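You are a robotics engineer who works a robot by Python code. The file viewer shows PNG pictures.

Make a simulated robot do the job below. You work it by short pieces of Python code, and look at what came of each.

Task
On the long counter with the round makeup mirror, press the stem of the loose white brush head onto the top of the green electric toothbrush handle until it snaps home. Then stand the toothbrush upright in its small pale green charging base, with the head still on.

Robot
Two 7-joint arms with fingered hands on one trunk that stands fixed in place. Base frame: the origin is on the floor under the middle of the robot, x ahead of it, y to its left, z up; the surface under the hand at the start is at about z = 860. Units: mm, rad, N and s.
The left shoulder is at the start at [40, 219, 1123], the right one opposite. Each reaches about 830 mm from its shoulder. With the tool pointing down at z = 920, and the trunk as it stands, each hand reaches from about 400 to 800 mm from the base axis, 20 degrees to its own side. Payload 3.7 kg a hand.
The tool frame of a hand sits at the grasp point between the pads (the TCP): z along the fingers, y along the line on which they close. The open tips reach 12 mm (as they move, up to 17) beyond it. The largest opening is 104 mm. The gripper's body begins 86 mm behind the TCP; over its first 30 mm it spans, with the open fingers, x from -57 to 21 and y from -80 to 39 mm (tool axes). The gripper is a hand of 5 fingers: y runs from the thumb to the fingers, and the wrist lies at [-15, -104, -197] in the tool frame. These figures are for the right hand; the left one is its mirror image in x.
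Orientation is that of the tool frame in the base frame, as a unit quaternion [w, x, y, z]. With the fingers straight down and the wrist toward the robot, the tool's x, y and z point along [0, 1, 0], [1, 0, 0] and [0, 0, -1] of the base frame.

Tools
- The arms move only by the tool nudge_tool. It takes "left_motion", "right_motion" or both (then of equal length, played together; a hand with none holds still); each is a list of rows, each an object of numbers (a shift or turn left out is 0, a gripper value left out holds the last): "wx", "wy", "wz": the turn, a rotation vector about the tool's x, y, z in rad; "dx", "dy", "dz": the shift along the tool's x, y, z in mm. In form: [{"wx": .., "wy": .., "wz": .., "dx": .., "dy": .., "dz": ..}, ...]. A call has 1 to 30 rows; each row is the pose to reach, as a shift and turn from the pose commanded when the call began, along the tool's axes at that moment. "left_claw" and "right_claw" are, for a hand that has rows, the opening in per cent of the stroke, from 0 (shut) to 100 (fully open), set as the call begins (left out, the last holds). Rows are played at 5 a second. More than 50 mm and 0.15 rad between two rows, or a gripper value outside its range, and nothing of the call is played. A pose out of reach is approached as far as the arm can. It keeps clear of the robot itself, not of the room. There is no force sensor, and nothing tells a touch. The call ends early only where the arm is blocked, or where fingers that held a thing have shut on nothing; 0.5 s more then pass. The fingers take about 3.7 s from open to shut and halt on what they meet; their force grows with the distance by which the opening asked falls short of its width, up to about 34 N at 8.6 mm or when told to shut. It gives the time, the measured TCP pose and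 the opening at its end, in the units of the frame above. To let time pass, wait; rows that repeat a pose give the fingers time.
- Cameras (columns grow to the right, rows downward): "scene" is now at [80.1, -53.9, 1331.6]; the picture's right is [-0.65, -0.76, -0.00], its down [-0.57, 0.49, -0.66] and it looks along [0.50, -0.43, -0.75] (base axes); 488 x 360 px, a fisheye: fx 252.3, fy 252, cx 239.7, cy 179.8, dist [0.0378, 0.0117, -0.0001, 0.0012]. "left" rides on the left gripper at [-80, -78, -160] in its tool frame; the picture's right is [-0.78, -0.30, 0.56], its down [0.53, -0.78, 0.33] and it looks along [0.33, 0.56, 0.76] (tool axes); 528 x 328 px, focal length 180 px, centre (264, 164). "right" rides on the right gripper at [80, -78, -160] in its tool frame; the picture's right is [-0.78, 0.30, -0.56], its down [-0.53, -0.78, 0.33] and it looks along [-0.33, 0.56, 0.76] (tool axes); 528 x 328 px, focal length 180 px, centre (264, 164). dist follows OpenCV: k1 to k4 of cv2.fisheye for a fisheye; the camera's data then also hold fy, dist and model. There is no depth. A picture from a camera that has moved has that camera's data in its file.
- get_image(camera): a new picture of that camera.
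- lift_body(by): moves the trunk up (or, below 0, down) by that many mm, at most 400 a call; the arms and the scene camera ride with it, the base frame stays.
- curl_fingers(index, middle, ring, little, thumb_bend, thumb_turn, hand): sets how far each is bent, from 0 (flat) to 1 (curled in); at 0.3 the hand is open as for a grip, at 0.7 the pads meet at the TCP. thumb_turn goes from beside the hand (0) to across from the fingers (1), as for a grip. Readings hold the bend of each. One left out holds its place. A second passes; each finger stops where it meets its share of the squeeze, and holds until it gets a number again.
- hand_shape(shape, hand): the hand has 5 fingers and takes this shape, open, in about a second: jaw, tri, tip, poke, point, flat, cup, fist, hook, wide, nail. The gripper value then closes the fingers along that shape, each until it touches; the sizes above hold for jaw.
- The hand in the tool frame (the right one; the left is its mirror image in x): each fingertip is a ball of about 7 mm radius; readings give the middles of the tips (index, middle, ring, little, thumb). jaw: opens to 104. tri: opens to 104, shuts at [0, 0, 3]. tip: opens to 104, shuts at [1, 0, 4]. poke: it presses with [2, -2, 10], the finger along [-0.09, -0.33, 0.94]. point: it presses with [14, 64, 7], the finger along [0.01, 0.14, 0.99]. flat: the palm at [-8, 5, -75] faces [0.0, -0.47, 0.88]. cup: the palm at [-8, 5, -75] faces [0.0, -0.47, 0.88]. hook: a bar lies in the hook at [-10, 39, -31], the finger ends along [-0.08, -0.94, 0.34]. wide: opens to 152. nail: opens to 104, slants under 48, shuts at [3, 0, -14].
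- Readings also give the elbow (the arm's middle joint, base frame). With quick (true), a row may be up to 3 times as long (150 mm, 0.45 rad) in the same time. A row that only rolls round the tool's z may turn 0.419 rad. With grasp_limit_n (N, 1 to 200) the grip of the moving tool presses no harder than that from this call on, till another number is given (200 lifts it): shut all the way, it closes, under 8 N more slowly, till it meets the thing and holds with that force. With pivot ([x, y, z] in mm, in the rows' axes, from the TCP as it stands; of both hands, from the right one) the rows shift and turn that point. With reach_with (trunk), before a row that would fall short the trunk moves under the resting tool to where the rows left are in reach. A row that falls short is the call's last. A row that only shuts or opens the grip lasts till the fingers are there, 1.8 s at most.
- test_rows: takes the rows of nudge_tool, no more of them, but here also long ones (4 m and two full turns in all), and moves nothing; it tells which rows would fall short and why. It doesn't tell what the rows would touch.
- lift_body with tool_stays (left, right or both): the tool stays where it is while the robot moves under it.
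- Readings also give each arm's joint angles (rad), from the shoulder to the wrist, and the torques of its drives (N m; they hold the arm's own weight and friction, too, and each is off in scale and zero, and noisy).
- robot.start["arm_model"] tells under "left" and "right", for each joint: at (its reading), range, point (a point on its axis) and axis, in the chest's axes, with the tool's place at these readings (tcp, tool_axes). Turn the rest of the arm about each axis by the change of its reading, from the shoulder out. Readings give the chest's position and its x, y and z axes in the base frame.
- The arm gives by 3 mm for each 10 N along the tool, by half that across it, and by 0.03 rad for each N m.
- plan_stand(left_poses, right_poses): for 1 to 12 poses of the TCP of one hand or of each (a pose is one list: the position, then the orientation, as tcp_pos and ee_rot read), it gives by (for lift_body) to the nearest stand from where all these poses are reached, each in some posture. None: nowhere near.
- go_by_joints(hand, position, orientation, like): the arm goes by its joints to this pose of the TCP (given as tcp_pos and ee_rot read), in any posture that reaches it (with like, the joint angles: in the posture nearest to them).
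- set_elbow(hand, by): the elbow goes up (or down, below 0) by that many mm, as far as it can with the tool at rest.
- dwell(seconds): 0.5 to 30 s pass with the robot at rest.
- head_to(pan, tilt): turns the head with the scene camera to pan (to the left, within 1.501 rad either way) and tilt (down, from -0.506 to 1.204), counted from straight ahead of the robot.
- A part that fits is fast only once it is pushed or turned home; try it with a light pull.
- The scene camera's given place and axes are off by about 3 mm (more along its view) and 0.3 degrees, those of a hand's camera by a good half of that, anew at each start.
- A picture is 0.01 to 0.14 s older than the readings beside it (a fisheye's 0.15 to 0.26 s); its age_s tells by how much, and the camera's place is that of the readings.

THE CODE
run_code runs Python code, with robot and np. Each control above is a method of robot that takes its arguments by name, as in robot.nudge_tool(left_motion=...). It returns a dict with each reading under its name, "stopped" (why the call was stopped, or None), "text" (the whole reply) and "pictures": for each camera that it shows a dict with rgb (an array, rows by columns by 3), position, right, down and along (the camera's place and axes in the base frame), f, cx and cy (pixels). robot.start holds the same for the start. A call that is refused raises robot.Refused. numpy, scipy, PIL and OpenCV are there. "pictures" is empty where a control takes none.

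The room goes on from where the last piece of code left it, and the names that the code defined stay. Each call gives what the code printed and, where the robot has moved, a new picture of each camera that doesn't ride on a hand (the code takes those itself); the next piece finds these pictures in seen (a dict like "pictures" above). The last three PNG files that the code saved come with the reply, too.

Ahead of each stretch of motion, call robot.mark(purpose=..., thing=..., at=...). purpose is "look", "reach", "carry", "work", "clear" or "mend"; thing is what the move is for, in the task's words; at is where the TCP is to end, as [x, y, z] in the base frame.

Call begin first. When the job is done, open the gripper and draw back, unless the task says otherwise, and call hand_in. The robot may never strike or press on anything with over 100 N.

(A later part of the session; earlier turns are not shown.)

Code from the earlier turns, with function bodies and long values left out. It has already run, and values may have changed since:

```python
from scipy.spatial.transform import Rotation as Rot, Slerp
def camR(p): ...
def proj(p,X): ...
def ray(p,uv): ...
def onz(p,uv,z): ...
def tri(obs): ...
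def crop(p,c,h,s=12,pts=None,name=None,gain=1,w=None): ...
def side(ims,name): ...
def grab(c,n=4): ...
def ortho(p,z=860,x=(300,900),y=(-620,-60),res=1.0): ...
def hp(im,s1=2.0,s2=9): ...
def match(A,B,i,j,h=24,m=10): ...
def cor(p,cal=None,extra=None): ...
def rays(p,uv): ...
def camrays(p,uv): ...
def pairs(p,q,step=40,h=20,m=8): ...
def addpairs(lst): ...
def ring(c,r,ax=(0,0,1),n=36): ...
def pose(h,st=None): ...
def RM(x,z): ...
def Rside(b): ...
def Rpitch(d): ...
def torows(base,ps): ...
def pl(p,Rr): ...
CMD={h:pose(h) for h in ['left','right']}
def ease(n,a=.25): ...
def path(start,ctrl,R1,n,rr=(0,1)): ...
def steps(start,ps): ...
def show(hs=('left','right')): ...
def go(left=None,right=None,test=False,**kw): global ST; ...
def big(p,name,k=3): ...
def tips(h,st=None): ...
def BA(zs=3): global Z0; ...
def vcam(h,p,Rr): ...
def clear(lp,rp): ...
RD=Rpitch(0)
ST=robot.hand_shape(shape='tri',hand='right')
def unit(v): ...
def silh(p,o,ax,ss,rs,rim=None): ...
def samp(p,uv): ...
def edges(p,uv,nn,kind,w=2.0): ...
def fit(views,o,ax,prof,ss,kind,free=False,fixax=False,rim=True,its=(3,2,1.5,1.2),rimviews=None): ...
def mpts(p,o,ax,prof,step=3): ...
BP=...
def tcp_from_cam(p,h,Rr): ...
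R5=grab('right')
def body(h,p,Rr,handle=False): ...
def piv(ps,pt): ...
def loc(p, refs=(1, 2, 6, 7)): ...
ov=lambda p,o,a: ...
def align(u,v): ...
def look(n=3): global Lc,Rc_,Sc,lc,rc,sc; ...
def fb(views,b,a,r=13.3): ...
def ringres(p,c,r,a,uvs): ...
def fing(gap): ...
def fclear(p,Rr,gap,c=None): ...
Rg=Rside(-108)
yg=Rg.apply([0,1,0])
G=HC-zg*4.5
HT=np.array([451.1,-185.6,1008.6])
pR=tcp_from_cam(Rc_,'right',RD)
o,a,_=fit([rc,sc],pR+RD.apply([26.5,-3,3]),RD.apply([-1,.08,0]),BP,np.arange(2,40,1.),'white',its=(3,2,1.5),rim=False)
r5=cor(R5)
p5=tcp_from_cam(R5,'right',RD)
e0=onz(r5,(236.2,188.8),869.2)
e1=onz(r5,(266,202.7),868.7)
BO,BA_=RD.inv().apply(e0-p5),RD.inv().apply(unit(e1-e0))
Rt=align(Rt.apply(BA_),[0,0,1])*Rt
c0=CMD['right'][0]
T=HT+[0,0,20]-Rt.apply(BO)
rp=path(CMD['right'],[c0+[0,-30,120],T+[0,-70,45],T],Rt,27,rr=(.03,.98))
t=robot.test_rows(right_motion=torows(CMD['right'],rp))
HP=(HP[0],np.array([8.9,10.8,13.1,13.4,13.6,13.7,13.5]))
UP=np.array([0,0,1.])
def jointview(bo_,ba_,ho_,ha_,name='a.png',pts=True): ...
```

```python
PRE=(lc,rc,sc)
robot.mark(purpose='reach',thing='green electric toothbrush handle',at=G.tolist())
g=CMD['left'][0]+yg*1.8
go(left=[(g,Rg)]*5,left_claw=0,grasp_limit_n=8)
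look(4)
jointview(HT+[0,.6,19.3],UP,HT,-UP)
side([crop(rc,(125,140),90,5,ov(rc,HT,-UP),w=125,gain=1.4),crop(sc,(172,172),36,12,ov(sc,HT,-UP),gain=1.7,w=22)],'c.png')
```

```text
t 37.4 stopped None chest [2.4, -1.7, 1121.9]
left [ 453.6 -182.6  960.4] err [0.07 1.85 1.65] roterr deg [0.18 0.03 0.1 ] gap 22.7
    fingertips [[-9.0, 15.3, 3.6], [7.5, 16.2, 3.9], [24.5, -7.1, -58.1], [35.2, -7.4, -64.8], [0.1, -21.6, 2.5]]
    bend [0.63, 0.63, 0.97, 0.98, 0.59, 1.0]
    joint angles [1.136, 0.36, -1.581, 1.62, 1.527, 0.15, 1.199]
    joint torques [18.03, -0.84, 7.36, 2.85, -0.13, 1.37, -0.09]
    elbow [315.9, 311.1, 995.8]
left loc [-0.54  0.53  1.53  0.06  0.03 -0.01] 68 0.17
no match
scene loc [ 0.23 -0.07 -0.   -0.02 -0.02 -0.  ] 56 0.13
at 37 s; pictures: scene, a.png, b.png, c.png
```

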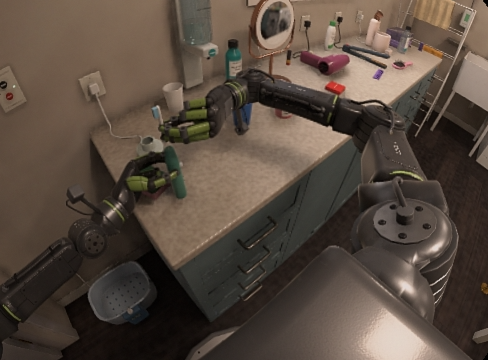

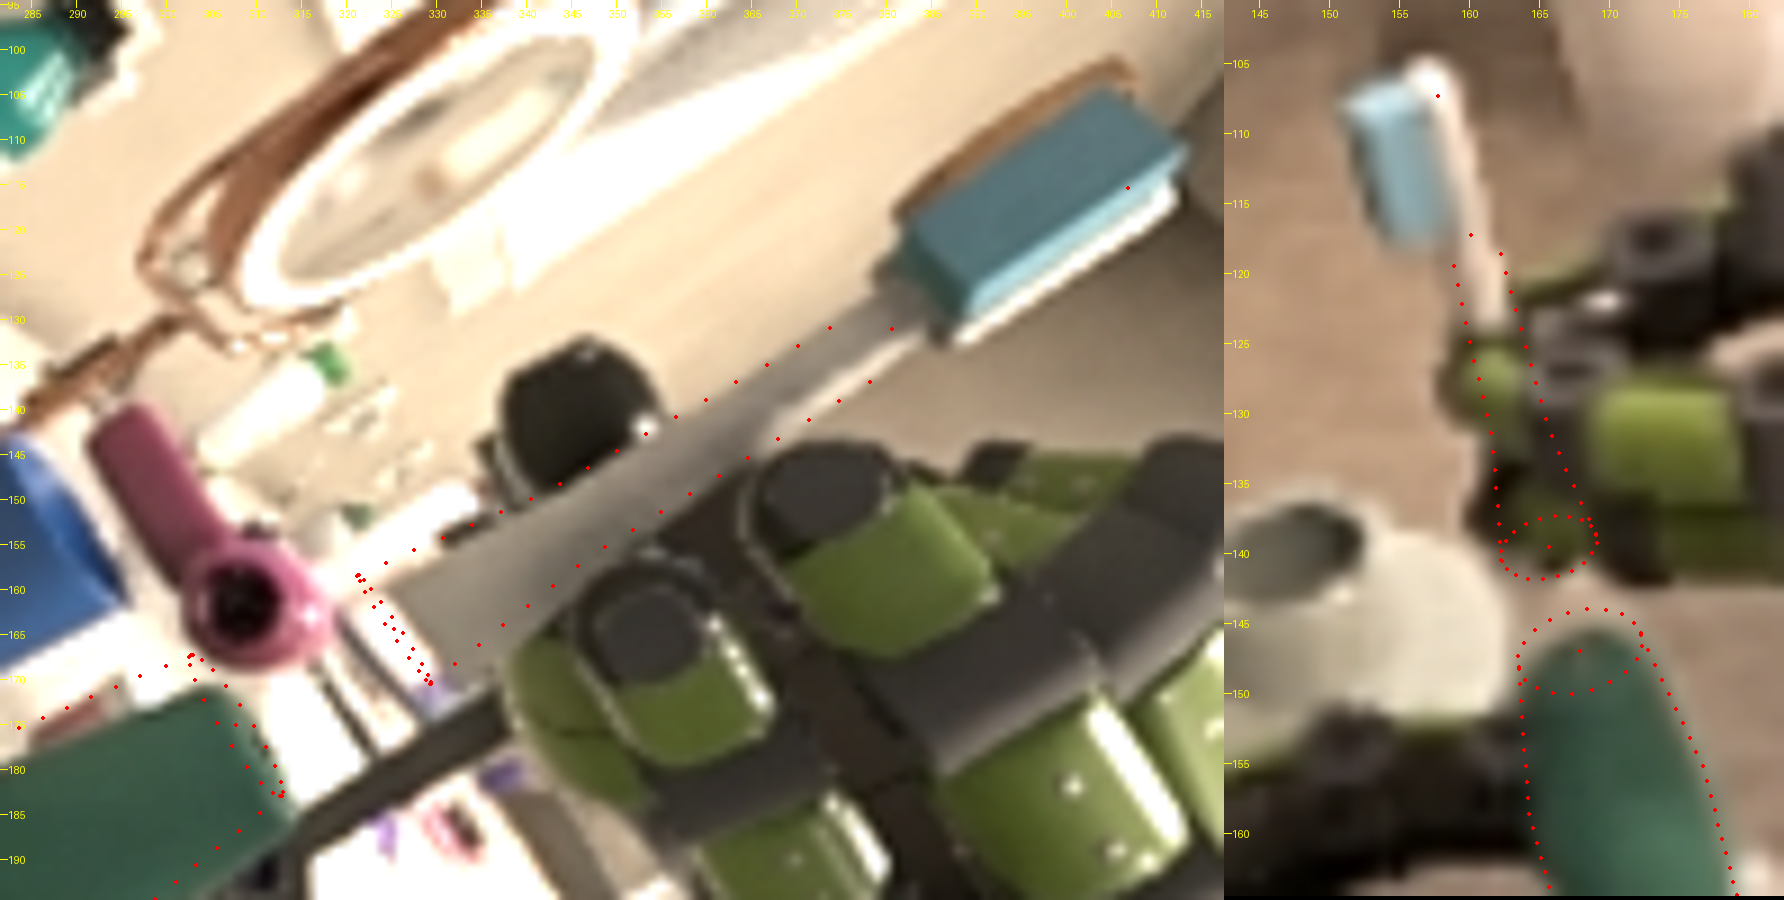

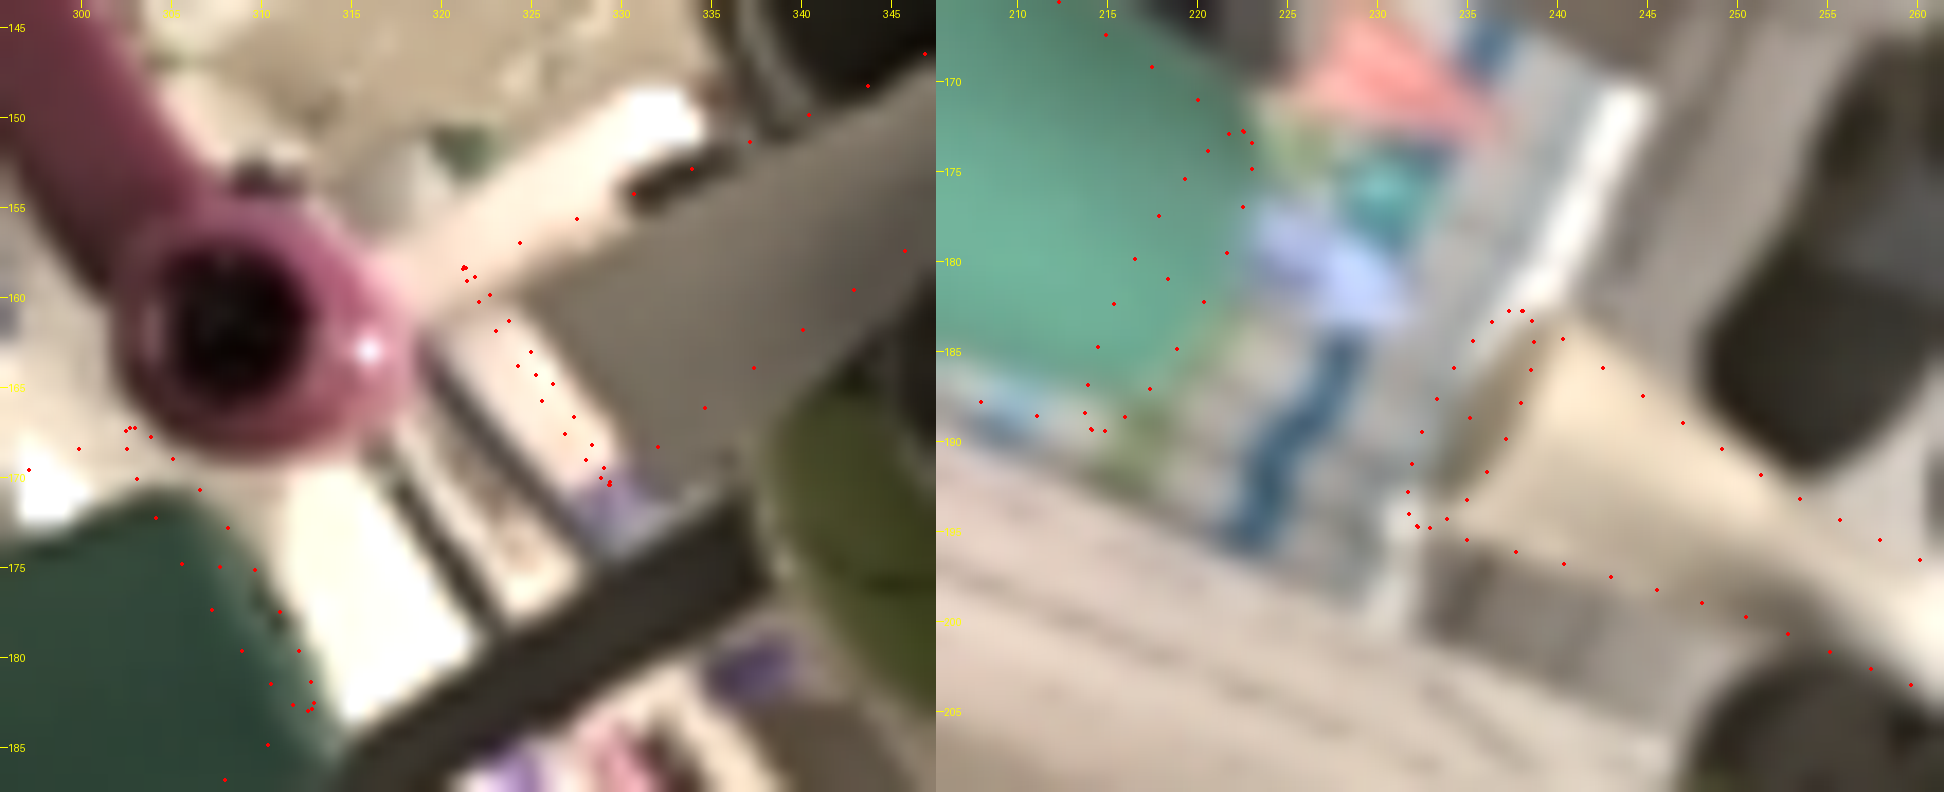

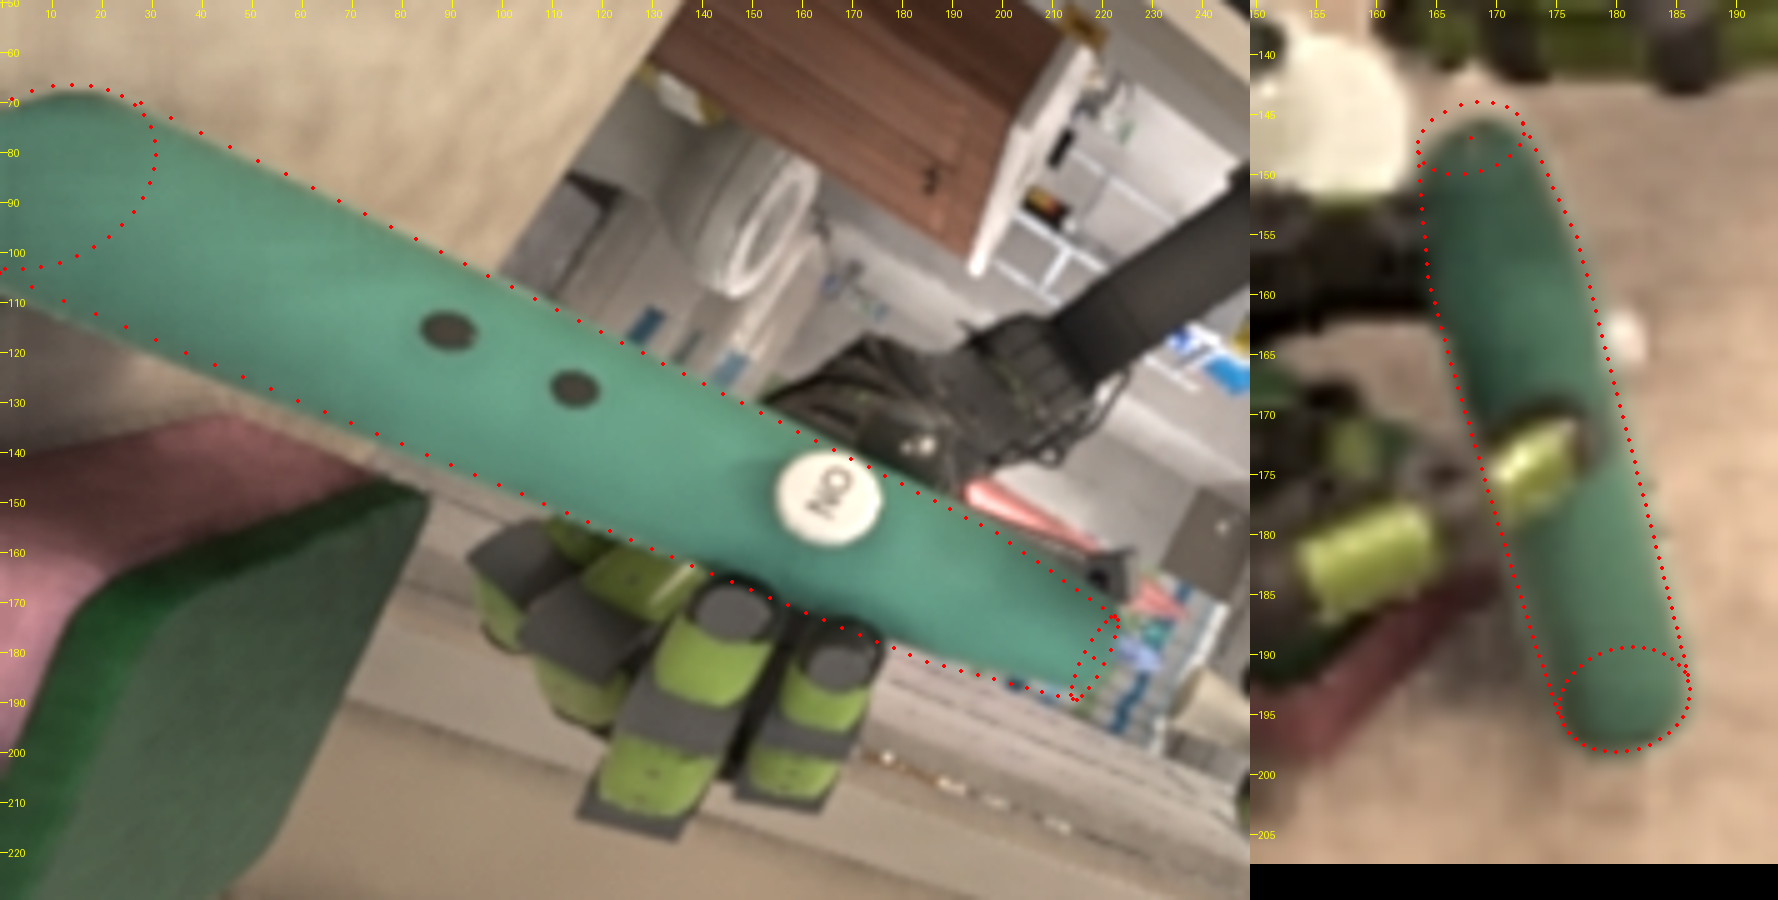

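```python
l_,r_,s_=PRE
def shiftcam(p,X,uv):
    q=dict(p);d=ray(p,uv);v=X-p['position'];q['position']=p['position']+(v-d*(v@d));print('shift',q['position']-p['position']);return q
l_=shiftcam(l_,HT,(306.7,174.2));r_=shiftcam(r_,HT,(218.6,183.9))
b_=HT+[-2.3,1.2,19.6];a_=unit([.022,.0,1])
f=lambda p:np.vstack([mpts(p,b_,a_,BP),b_+np.outer([53,74],a_),mpts(p,HT,-UP,HP)])
side([crop(s_,(158,117),15,30,f(s_),w=12,gain=1.3),crop(s_,(170,153),15,30,f(s_),w=12,gain=1.6)],'a.png')
side([crop(l_,(355,143),42,14,f(l_),w=60,gain=1.3)],'b.png')
side([crop(r_,(242,190),24,18,f(r_),w=36,gain=1.4)],'c.png')
```

```text
shift [ 0.21 -0.13  0.86]
shift [-2.23  0.24 -0.56]
at 37 s; pictures: a.png, b.png, c.png
```

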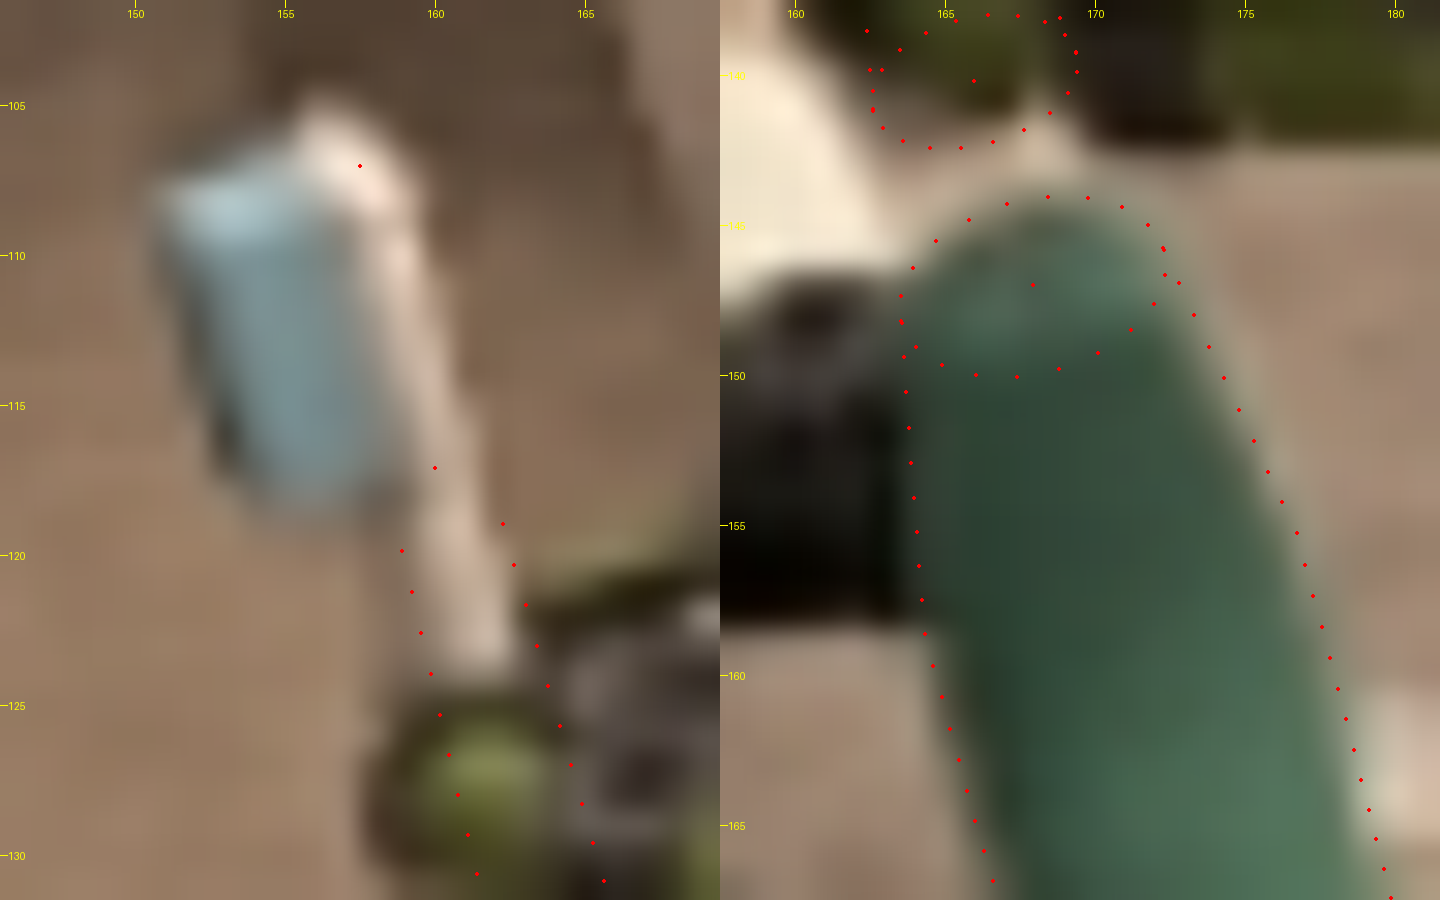

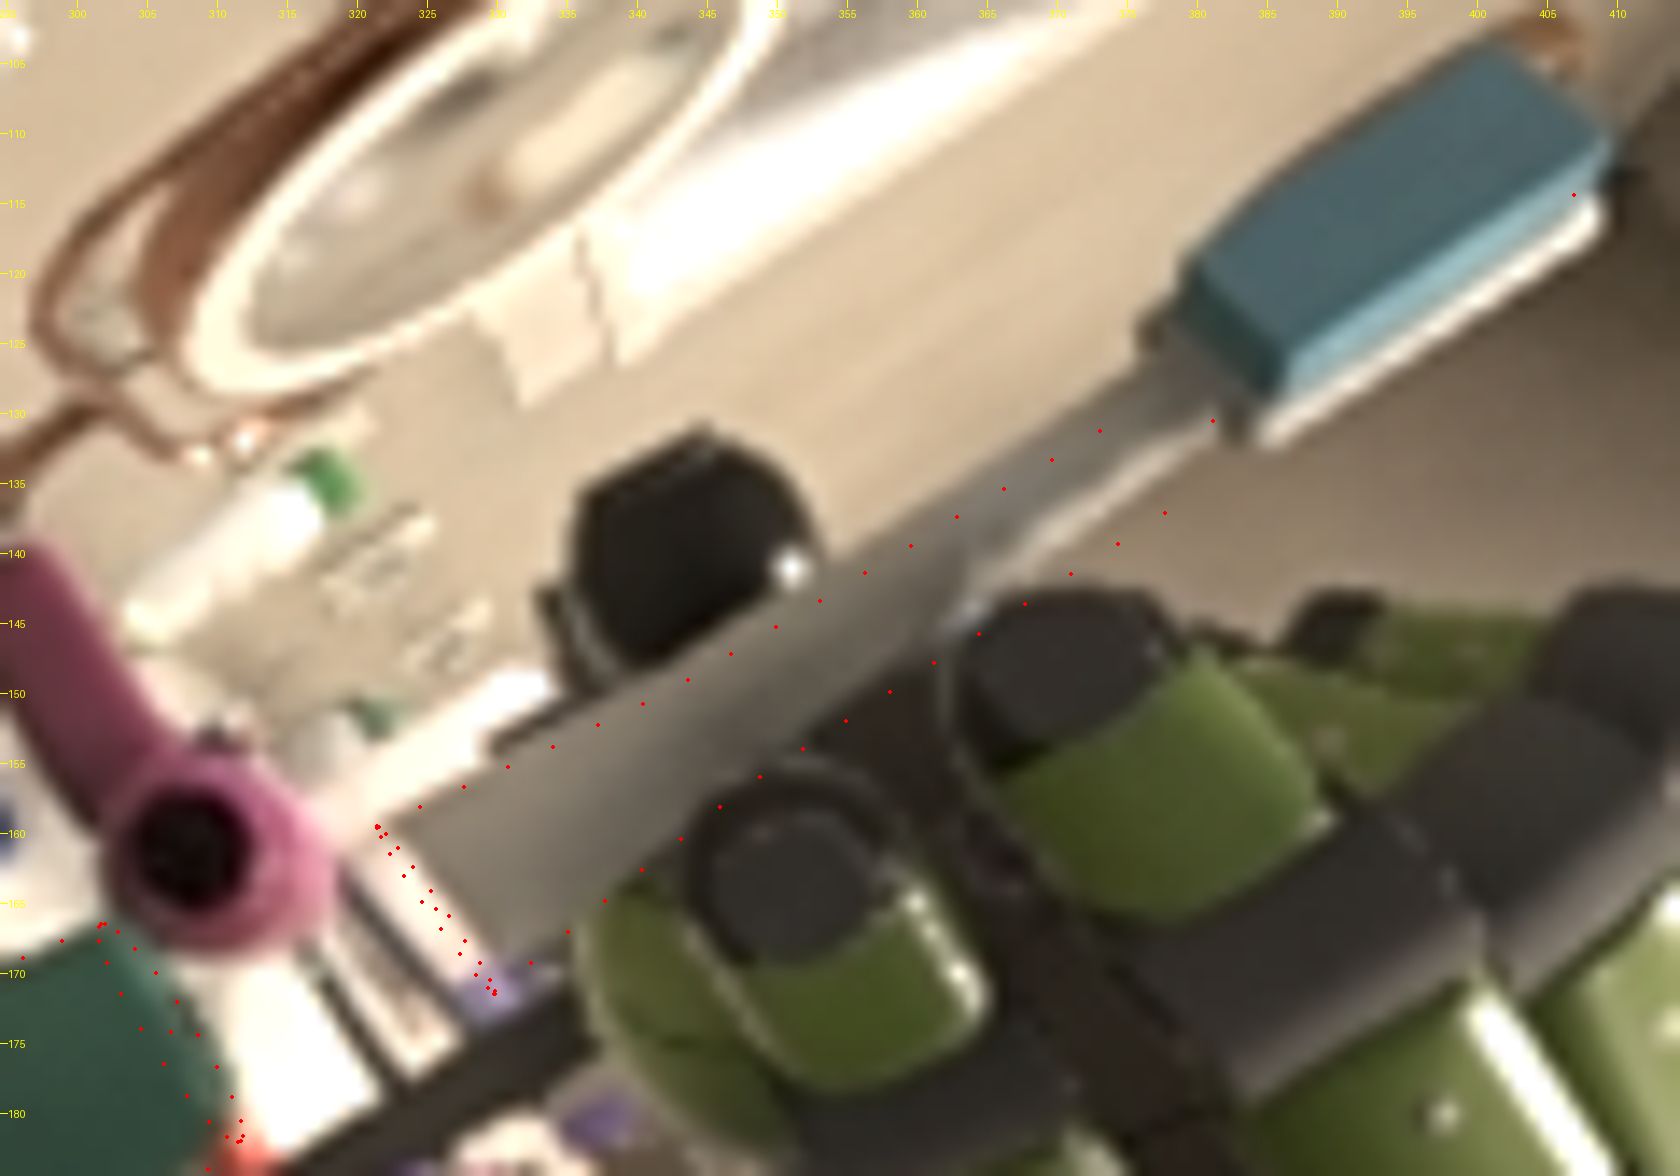

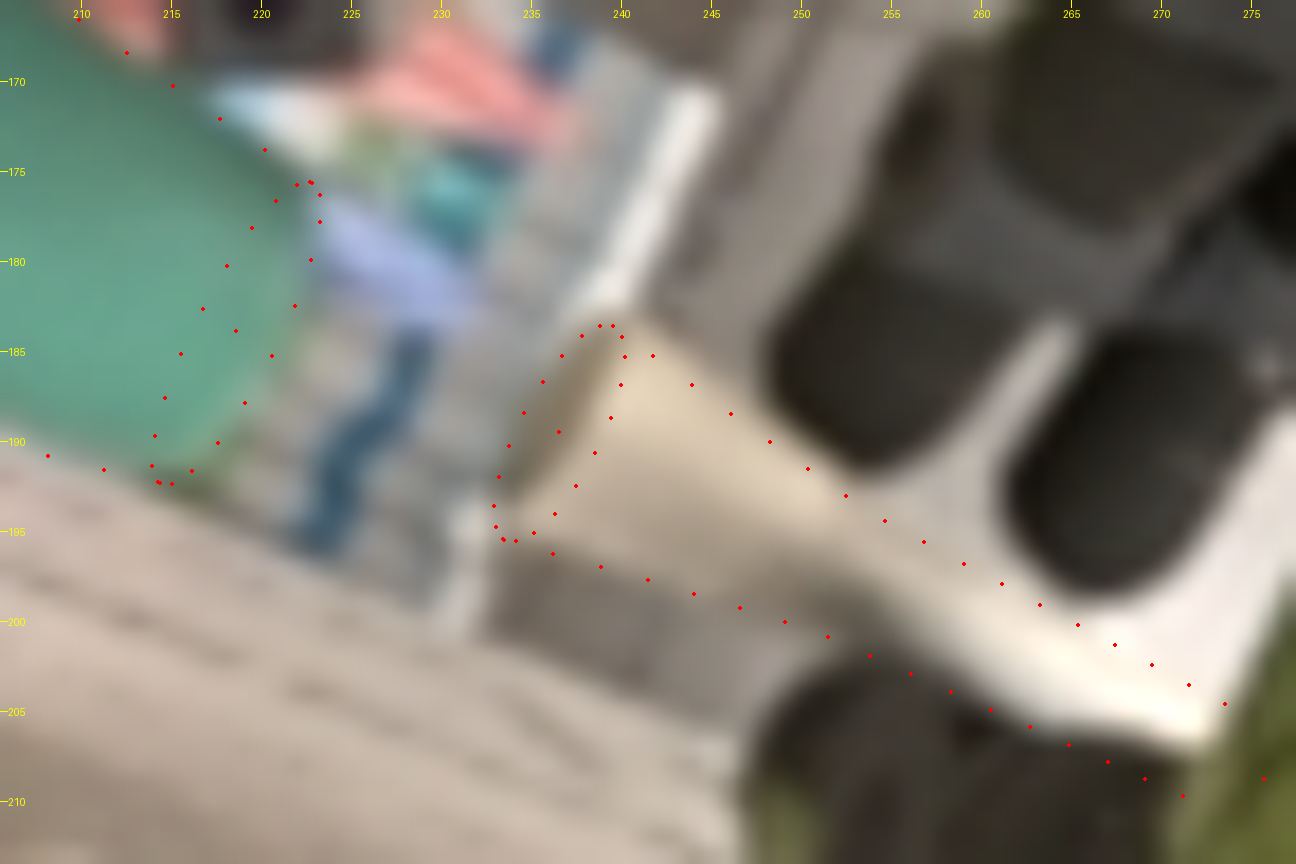

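```python
robot.mark(purpose='carry',thing='loose white brush head',at=(HT+[0,-3,31]).tolist())
def adj(h,pt,rot,d):
    p,Rr=CMD[h]; c=p+Rr.apply(pt); R2=rot*Rr; return c+np.array(d)-R2.apply(pt),R2
T,Rt=adj('right',BO,align([.05,0,1],UP),[2.4,-.9,-15.6])
go(left=path(CMD['left'],[CMD['left'][0]+yg*2.4],Rg,4),right=path(CMD['right'],[T],Rt,4))
look(4)
def jv(b_,a_,ht=None,ha=None,cams=None,pts=True):
    l_,r_,s_=cams or (lc,rc,sc); ht=HT if ht is None else ht; ha=-UP if ha is None else ha
    f=lambda p:np.vstack([mpts(p,b_,a_,BP),b_+np.outer([53,74],a_),mpts(p,ht,ha,HP)]) if pts else None
    side([crop(l_,(335,155),50,9,f(l_),w=68,gain=1.4),crop(s_,(165,136),28,16,f(s_),w=18,gain=1.6)],'a.png')
    side([crop(l_,(312,172),22,18,f(l_),w=26,gain=1.3),crop(rc if cams is None else r_,(238,189),22,18,f(r_),w=26,gain=1.4)],'b.png')
jv(HT+[0,0,4],UP)
side([crop(rc,(135,145),90,5,ov(rc,HT,-UP),w=135,gain=1.4),crop(sc,(172,172),36,12,ov(sc,HT,-UP),gain=1.7,w=22)],'c.png')
```

```text
t 38.6 stopped None chest [2.3, -1.7, 1121.9]
left [ 454.9 -182.6  960.4] err [-0.91  2.59  1.65] roterr deg [0.18 0.03 0.1 ] gap 21.8
    fingertips [[-7.7, 15.2, 3.7], [8.5, 16.1, 4.2], [24.7, -4.8, -65.3], [37.1, -5.3, -69.8], [0.2, -23.7, 2.9]]
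    bend [0.63, 0.63, 1.0, 1.0, 0.58, 1.0]
    joint angles [1.141, 0.356, -1.587, 1.613, 1.515, 0.152, 1.216]
    joint torques [19.09, -1.47, 8.03, 2.34, -0.01, 1.46, -0.02]
    elbow [318.0, 311.8, 994.1]
right [ 447.9 -187.  1039.4] err [-0.77  2.45 -0.9 ] roterr deg [-0.2   0.24 -0.08] gap 7.3
    fingertips [[8.3, 10.0, 3.0], [-8.7, 9.8, 4.2], [-25.4, -5.2, -65.1], [-37.4, -5.5, -71.1], [1.1, -14.0, 3.1]]
    bend [0.67, 0.68, 1.0, 1.0, 0.66, 1.0]
    joint angles [1.044, 1.107, -1.093, 1.525, -0.168, 1.433, 0.009]
    joint torques [9.16, 4.12, 8.91, 1.08, 1.47, 0.05, 0.13]
    elbow [180.6, -494.8, 1054.6]
left loc [ 0.14 -0.07  1.21  0.01 -0.01 -0.  ] 63 0.16
no match
scene loc [-0.   -0.36  0.03 -0.04 -0.01  0.02] 61 0.16
at 39 s; pictures: scene, a.png, b.png, c.png
```

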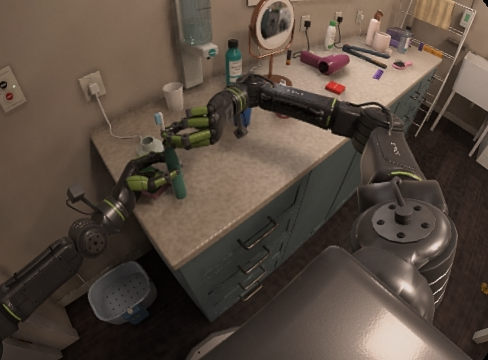

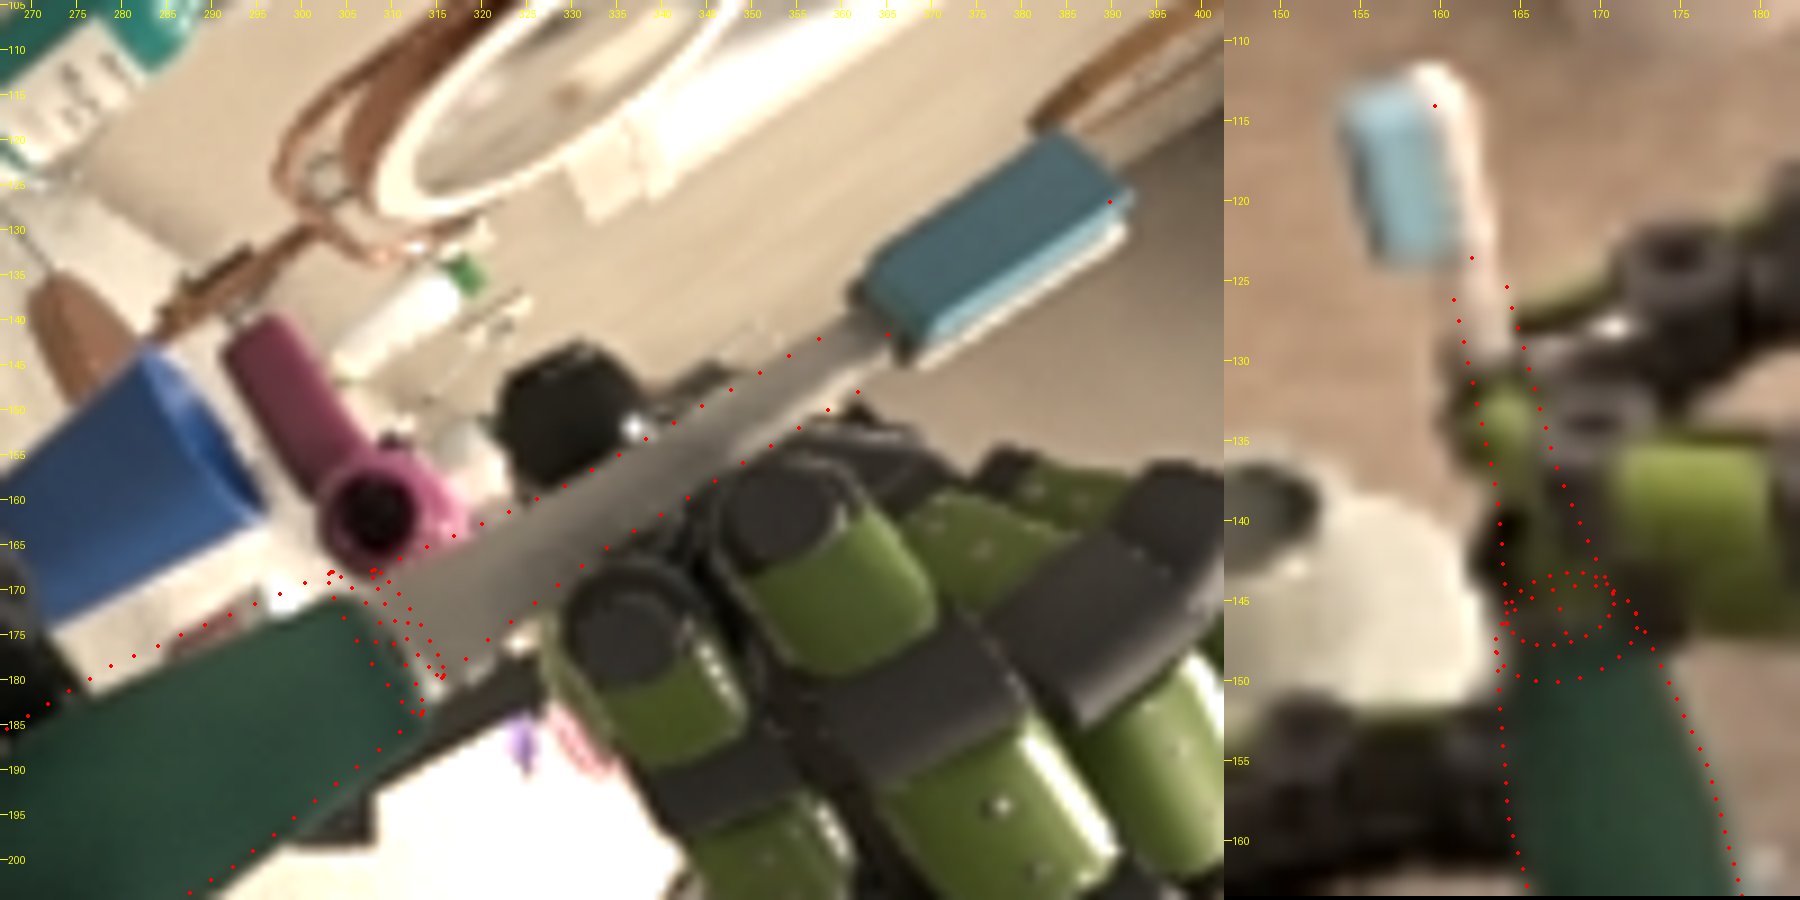

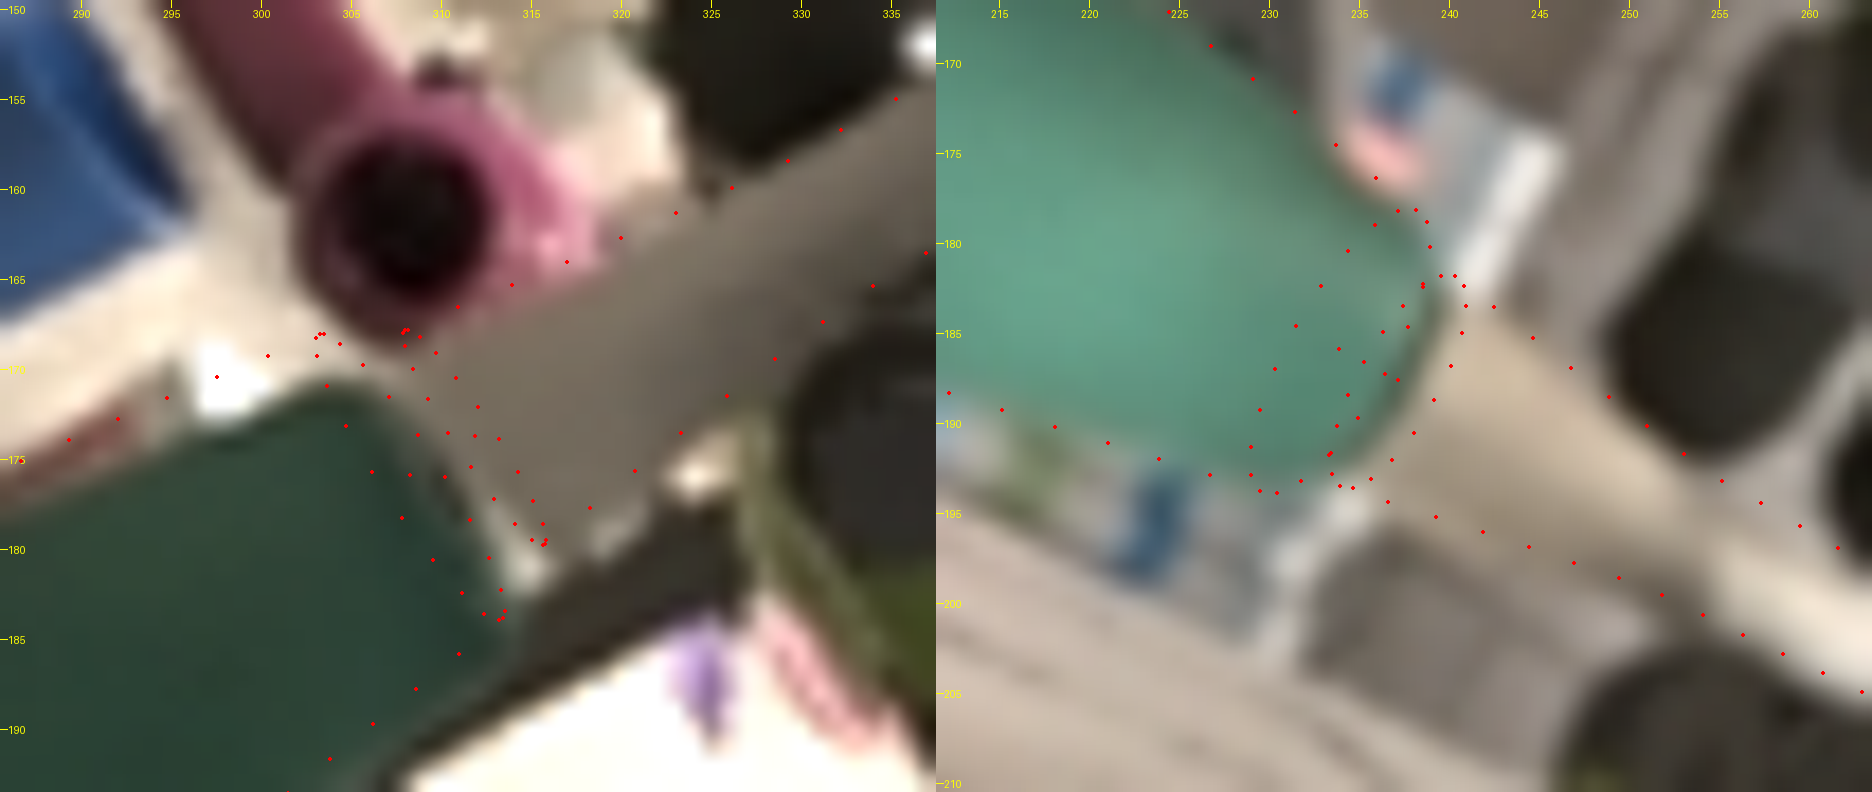

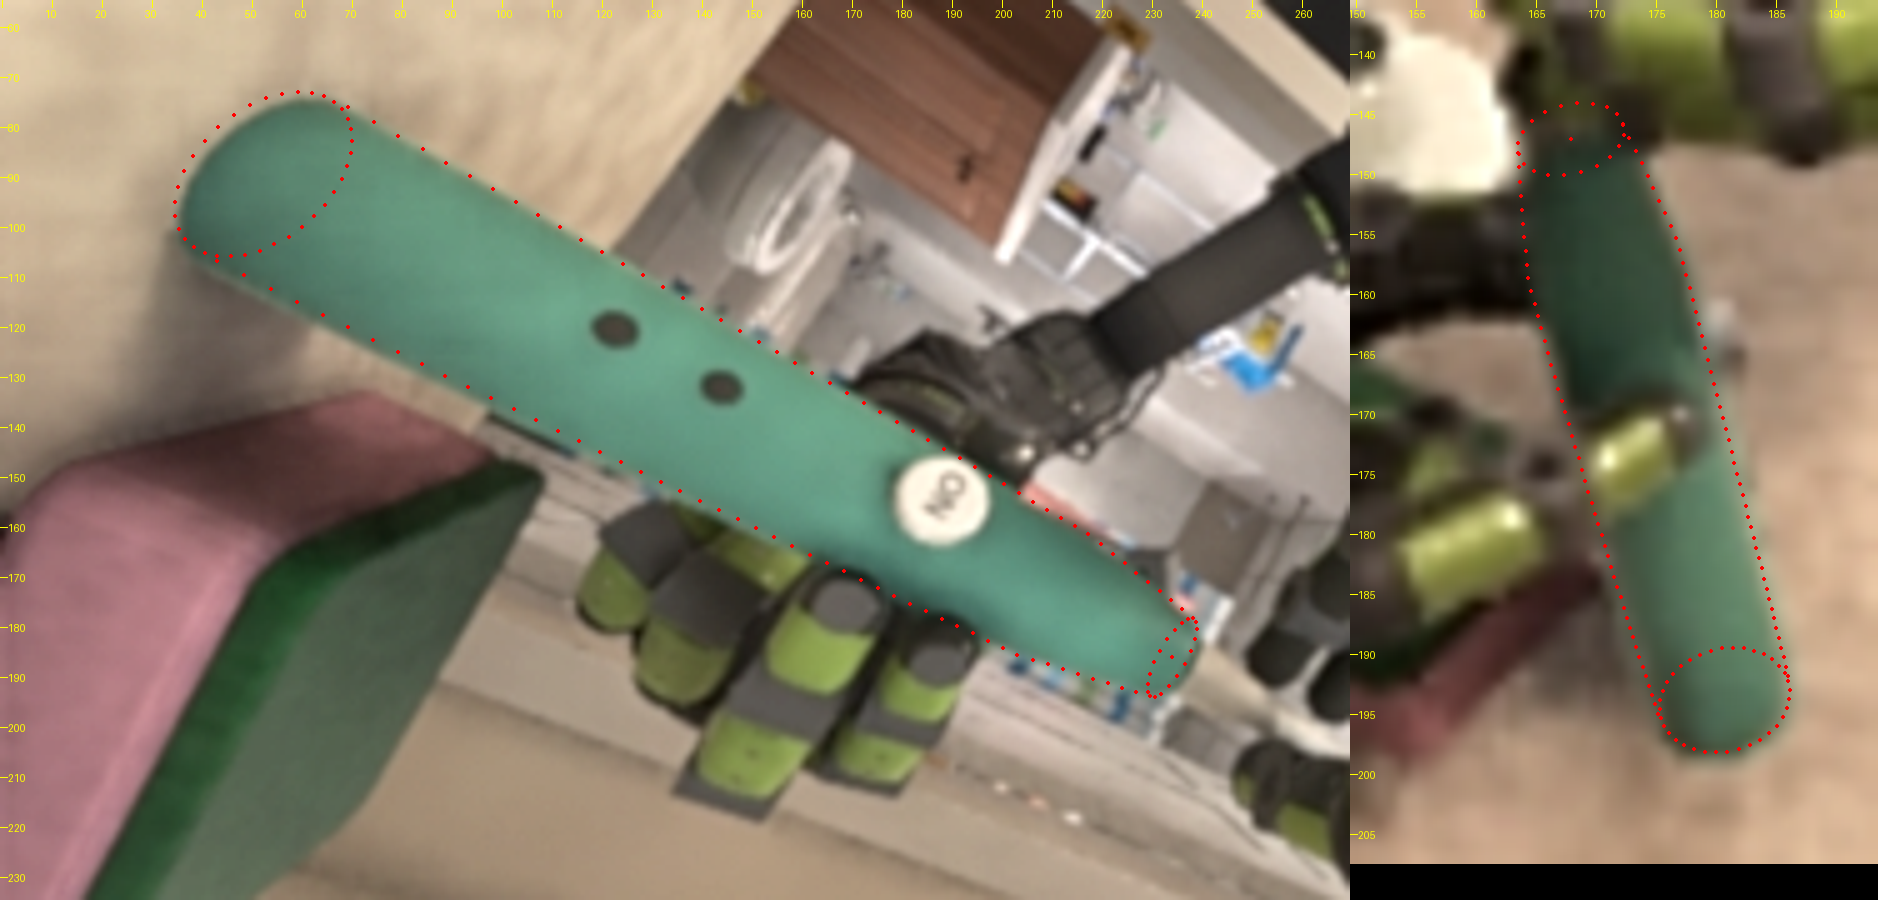

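```python
def jac(h,st):
    m=robot.start['arm_model'][h];q=np.array(st[h+'_joint angles'])-m['at'];P=np.array(m['point'],float);A_=np.array(m['axis'],float);t=np.array(m['tcp'],float)
    for i in range(7):
        Rr=Rot.from_rotvec(unit(A_[i])*q[i]);P[i+1:]=P[i]+Rr.apply(P[i+1:]-P[i]) if i<6 else P[i+1:];A_[i+1:]=Rr.apply(A_[i+1:]) if i<6 else A_[i+1:];t=P[i]+Rr.apply(t-P[i])
    return np.cross(A_,(t-P)/1000)
def force(h,st,ref):
    w=1/np.array([.5,.5,.35,.3,.12,.12,.08]);J=jac(h,st);d=np.array(st[h+'_joint torques'])-ref
    return np.linalg.lstsq(J*w[:,None],d*w,rcond=None)[0]   # force the hand exerts
REF={'right':np.mean([[8.75,3.3,9.13,.96,1.66,.03,.09],ST['right_joint torques']],0),'left':np.mean([[18.03,-.84,7.36,2.85,-.13,1.37,-.09],[18.88,-.34,7.15,2.89,-.19,1.3,-.06],ST['left_joint torques']],0)}
def ff(): print('F right',force('right',ST,REF['right']),'F left',force('left',ST,REF['left']),'gaps',ST['left_finger_gap'],ST['right_finger_gap'],ST['left_fingertips'])
robot.mark(purpose='work',thing='white brush head onto the handle',at=(HT+[0,-3,22]).tolist())
T,Rt=adj('right',BO,align([.04,0,1],UP),[-.8,-.4,-1.5])
BEFORE=(lc,rc,sc)
go(right=[(T,Rt),(T+[0,0,-1.2],Rt),(T+[0,0,-2.6],Rt),(T+[0,0,-4.2],Rt)],grasp_limit_n=14)
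ff();look(4);jv(HT+[-1.5,0,0],UP,pts=False)
```

```text
t 39.6 stopped None chest [2.2, -1.6, 1122.0]
right [ 446.  -188.4 1036.2] err [-0.78  1.45  1.82] roterr deg [ 0.25  0.21 -0.03] gap 6.4
    fingertips [[9.0, 9.5, 4.0], [-8.7, 9.8, 4.2], [-25.6, -5.5, -65.0], [-36.6, -6.1, -70.9], [0.0, -13.6, 3.2]]
    bend [0.67, 0.68, 1.0, 1.0, 0.67, 1.0]
    joint angles [1.028, 1.11, -1.086, 1.527, -0.173, 1.438, -0.038]
    joint torques [7.18, 3.88, 6.73, 0.44, 0.41, -0.05, 0.2]
    elbow [179.0, -493.5, 1049.5]
F right [ 0.28 -0.06 -5.35] F left [-0.22 -0.23  1.6 ] gaps 21.8 6.4 [[-7.7, 15.2, 3.7], [8.5, 16.1, 4.2], [24.1, -4.1, -66.5], [37.0, -5.2, -71.3], [-0.5, -21.8, 3.2]]
left loc [ 0.09 -0.17  1.26 -0.01 -0.01  0.01] 65 0.22
no match
scene loc [-0.33 -0.43 -0.09 -0.05  0.01 -0.01] 63 0.17
at 40 s; pictures: scene, a.png, b.png
```

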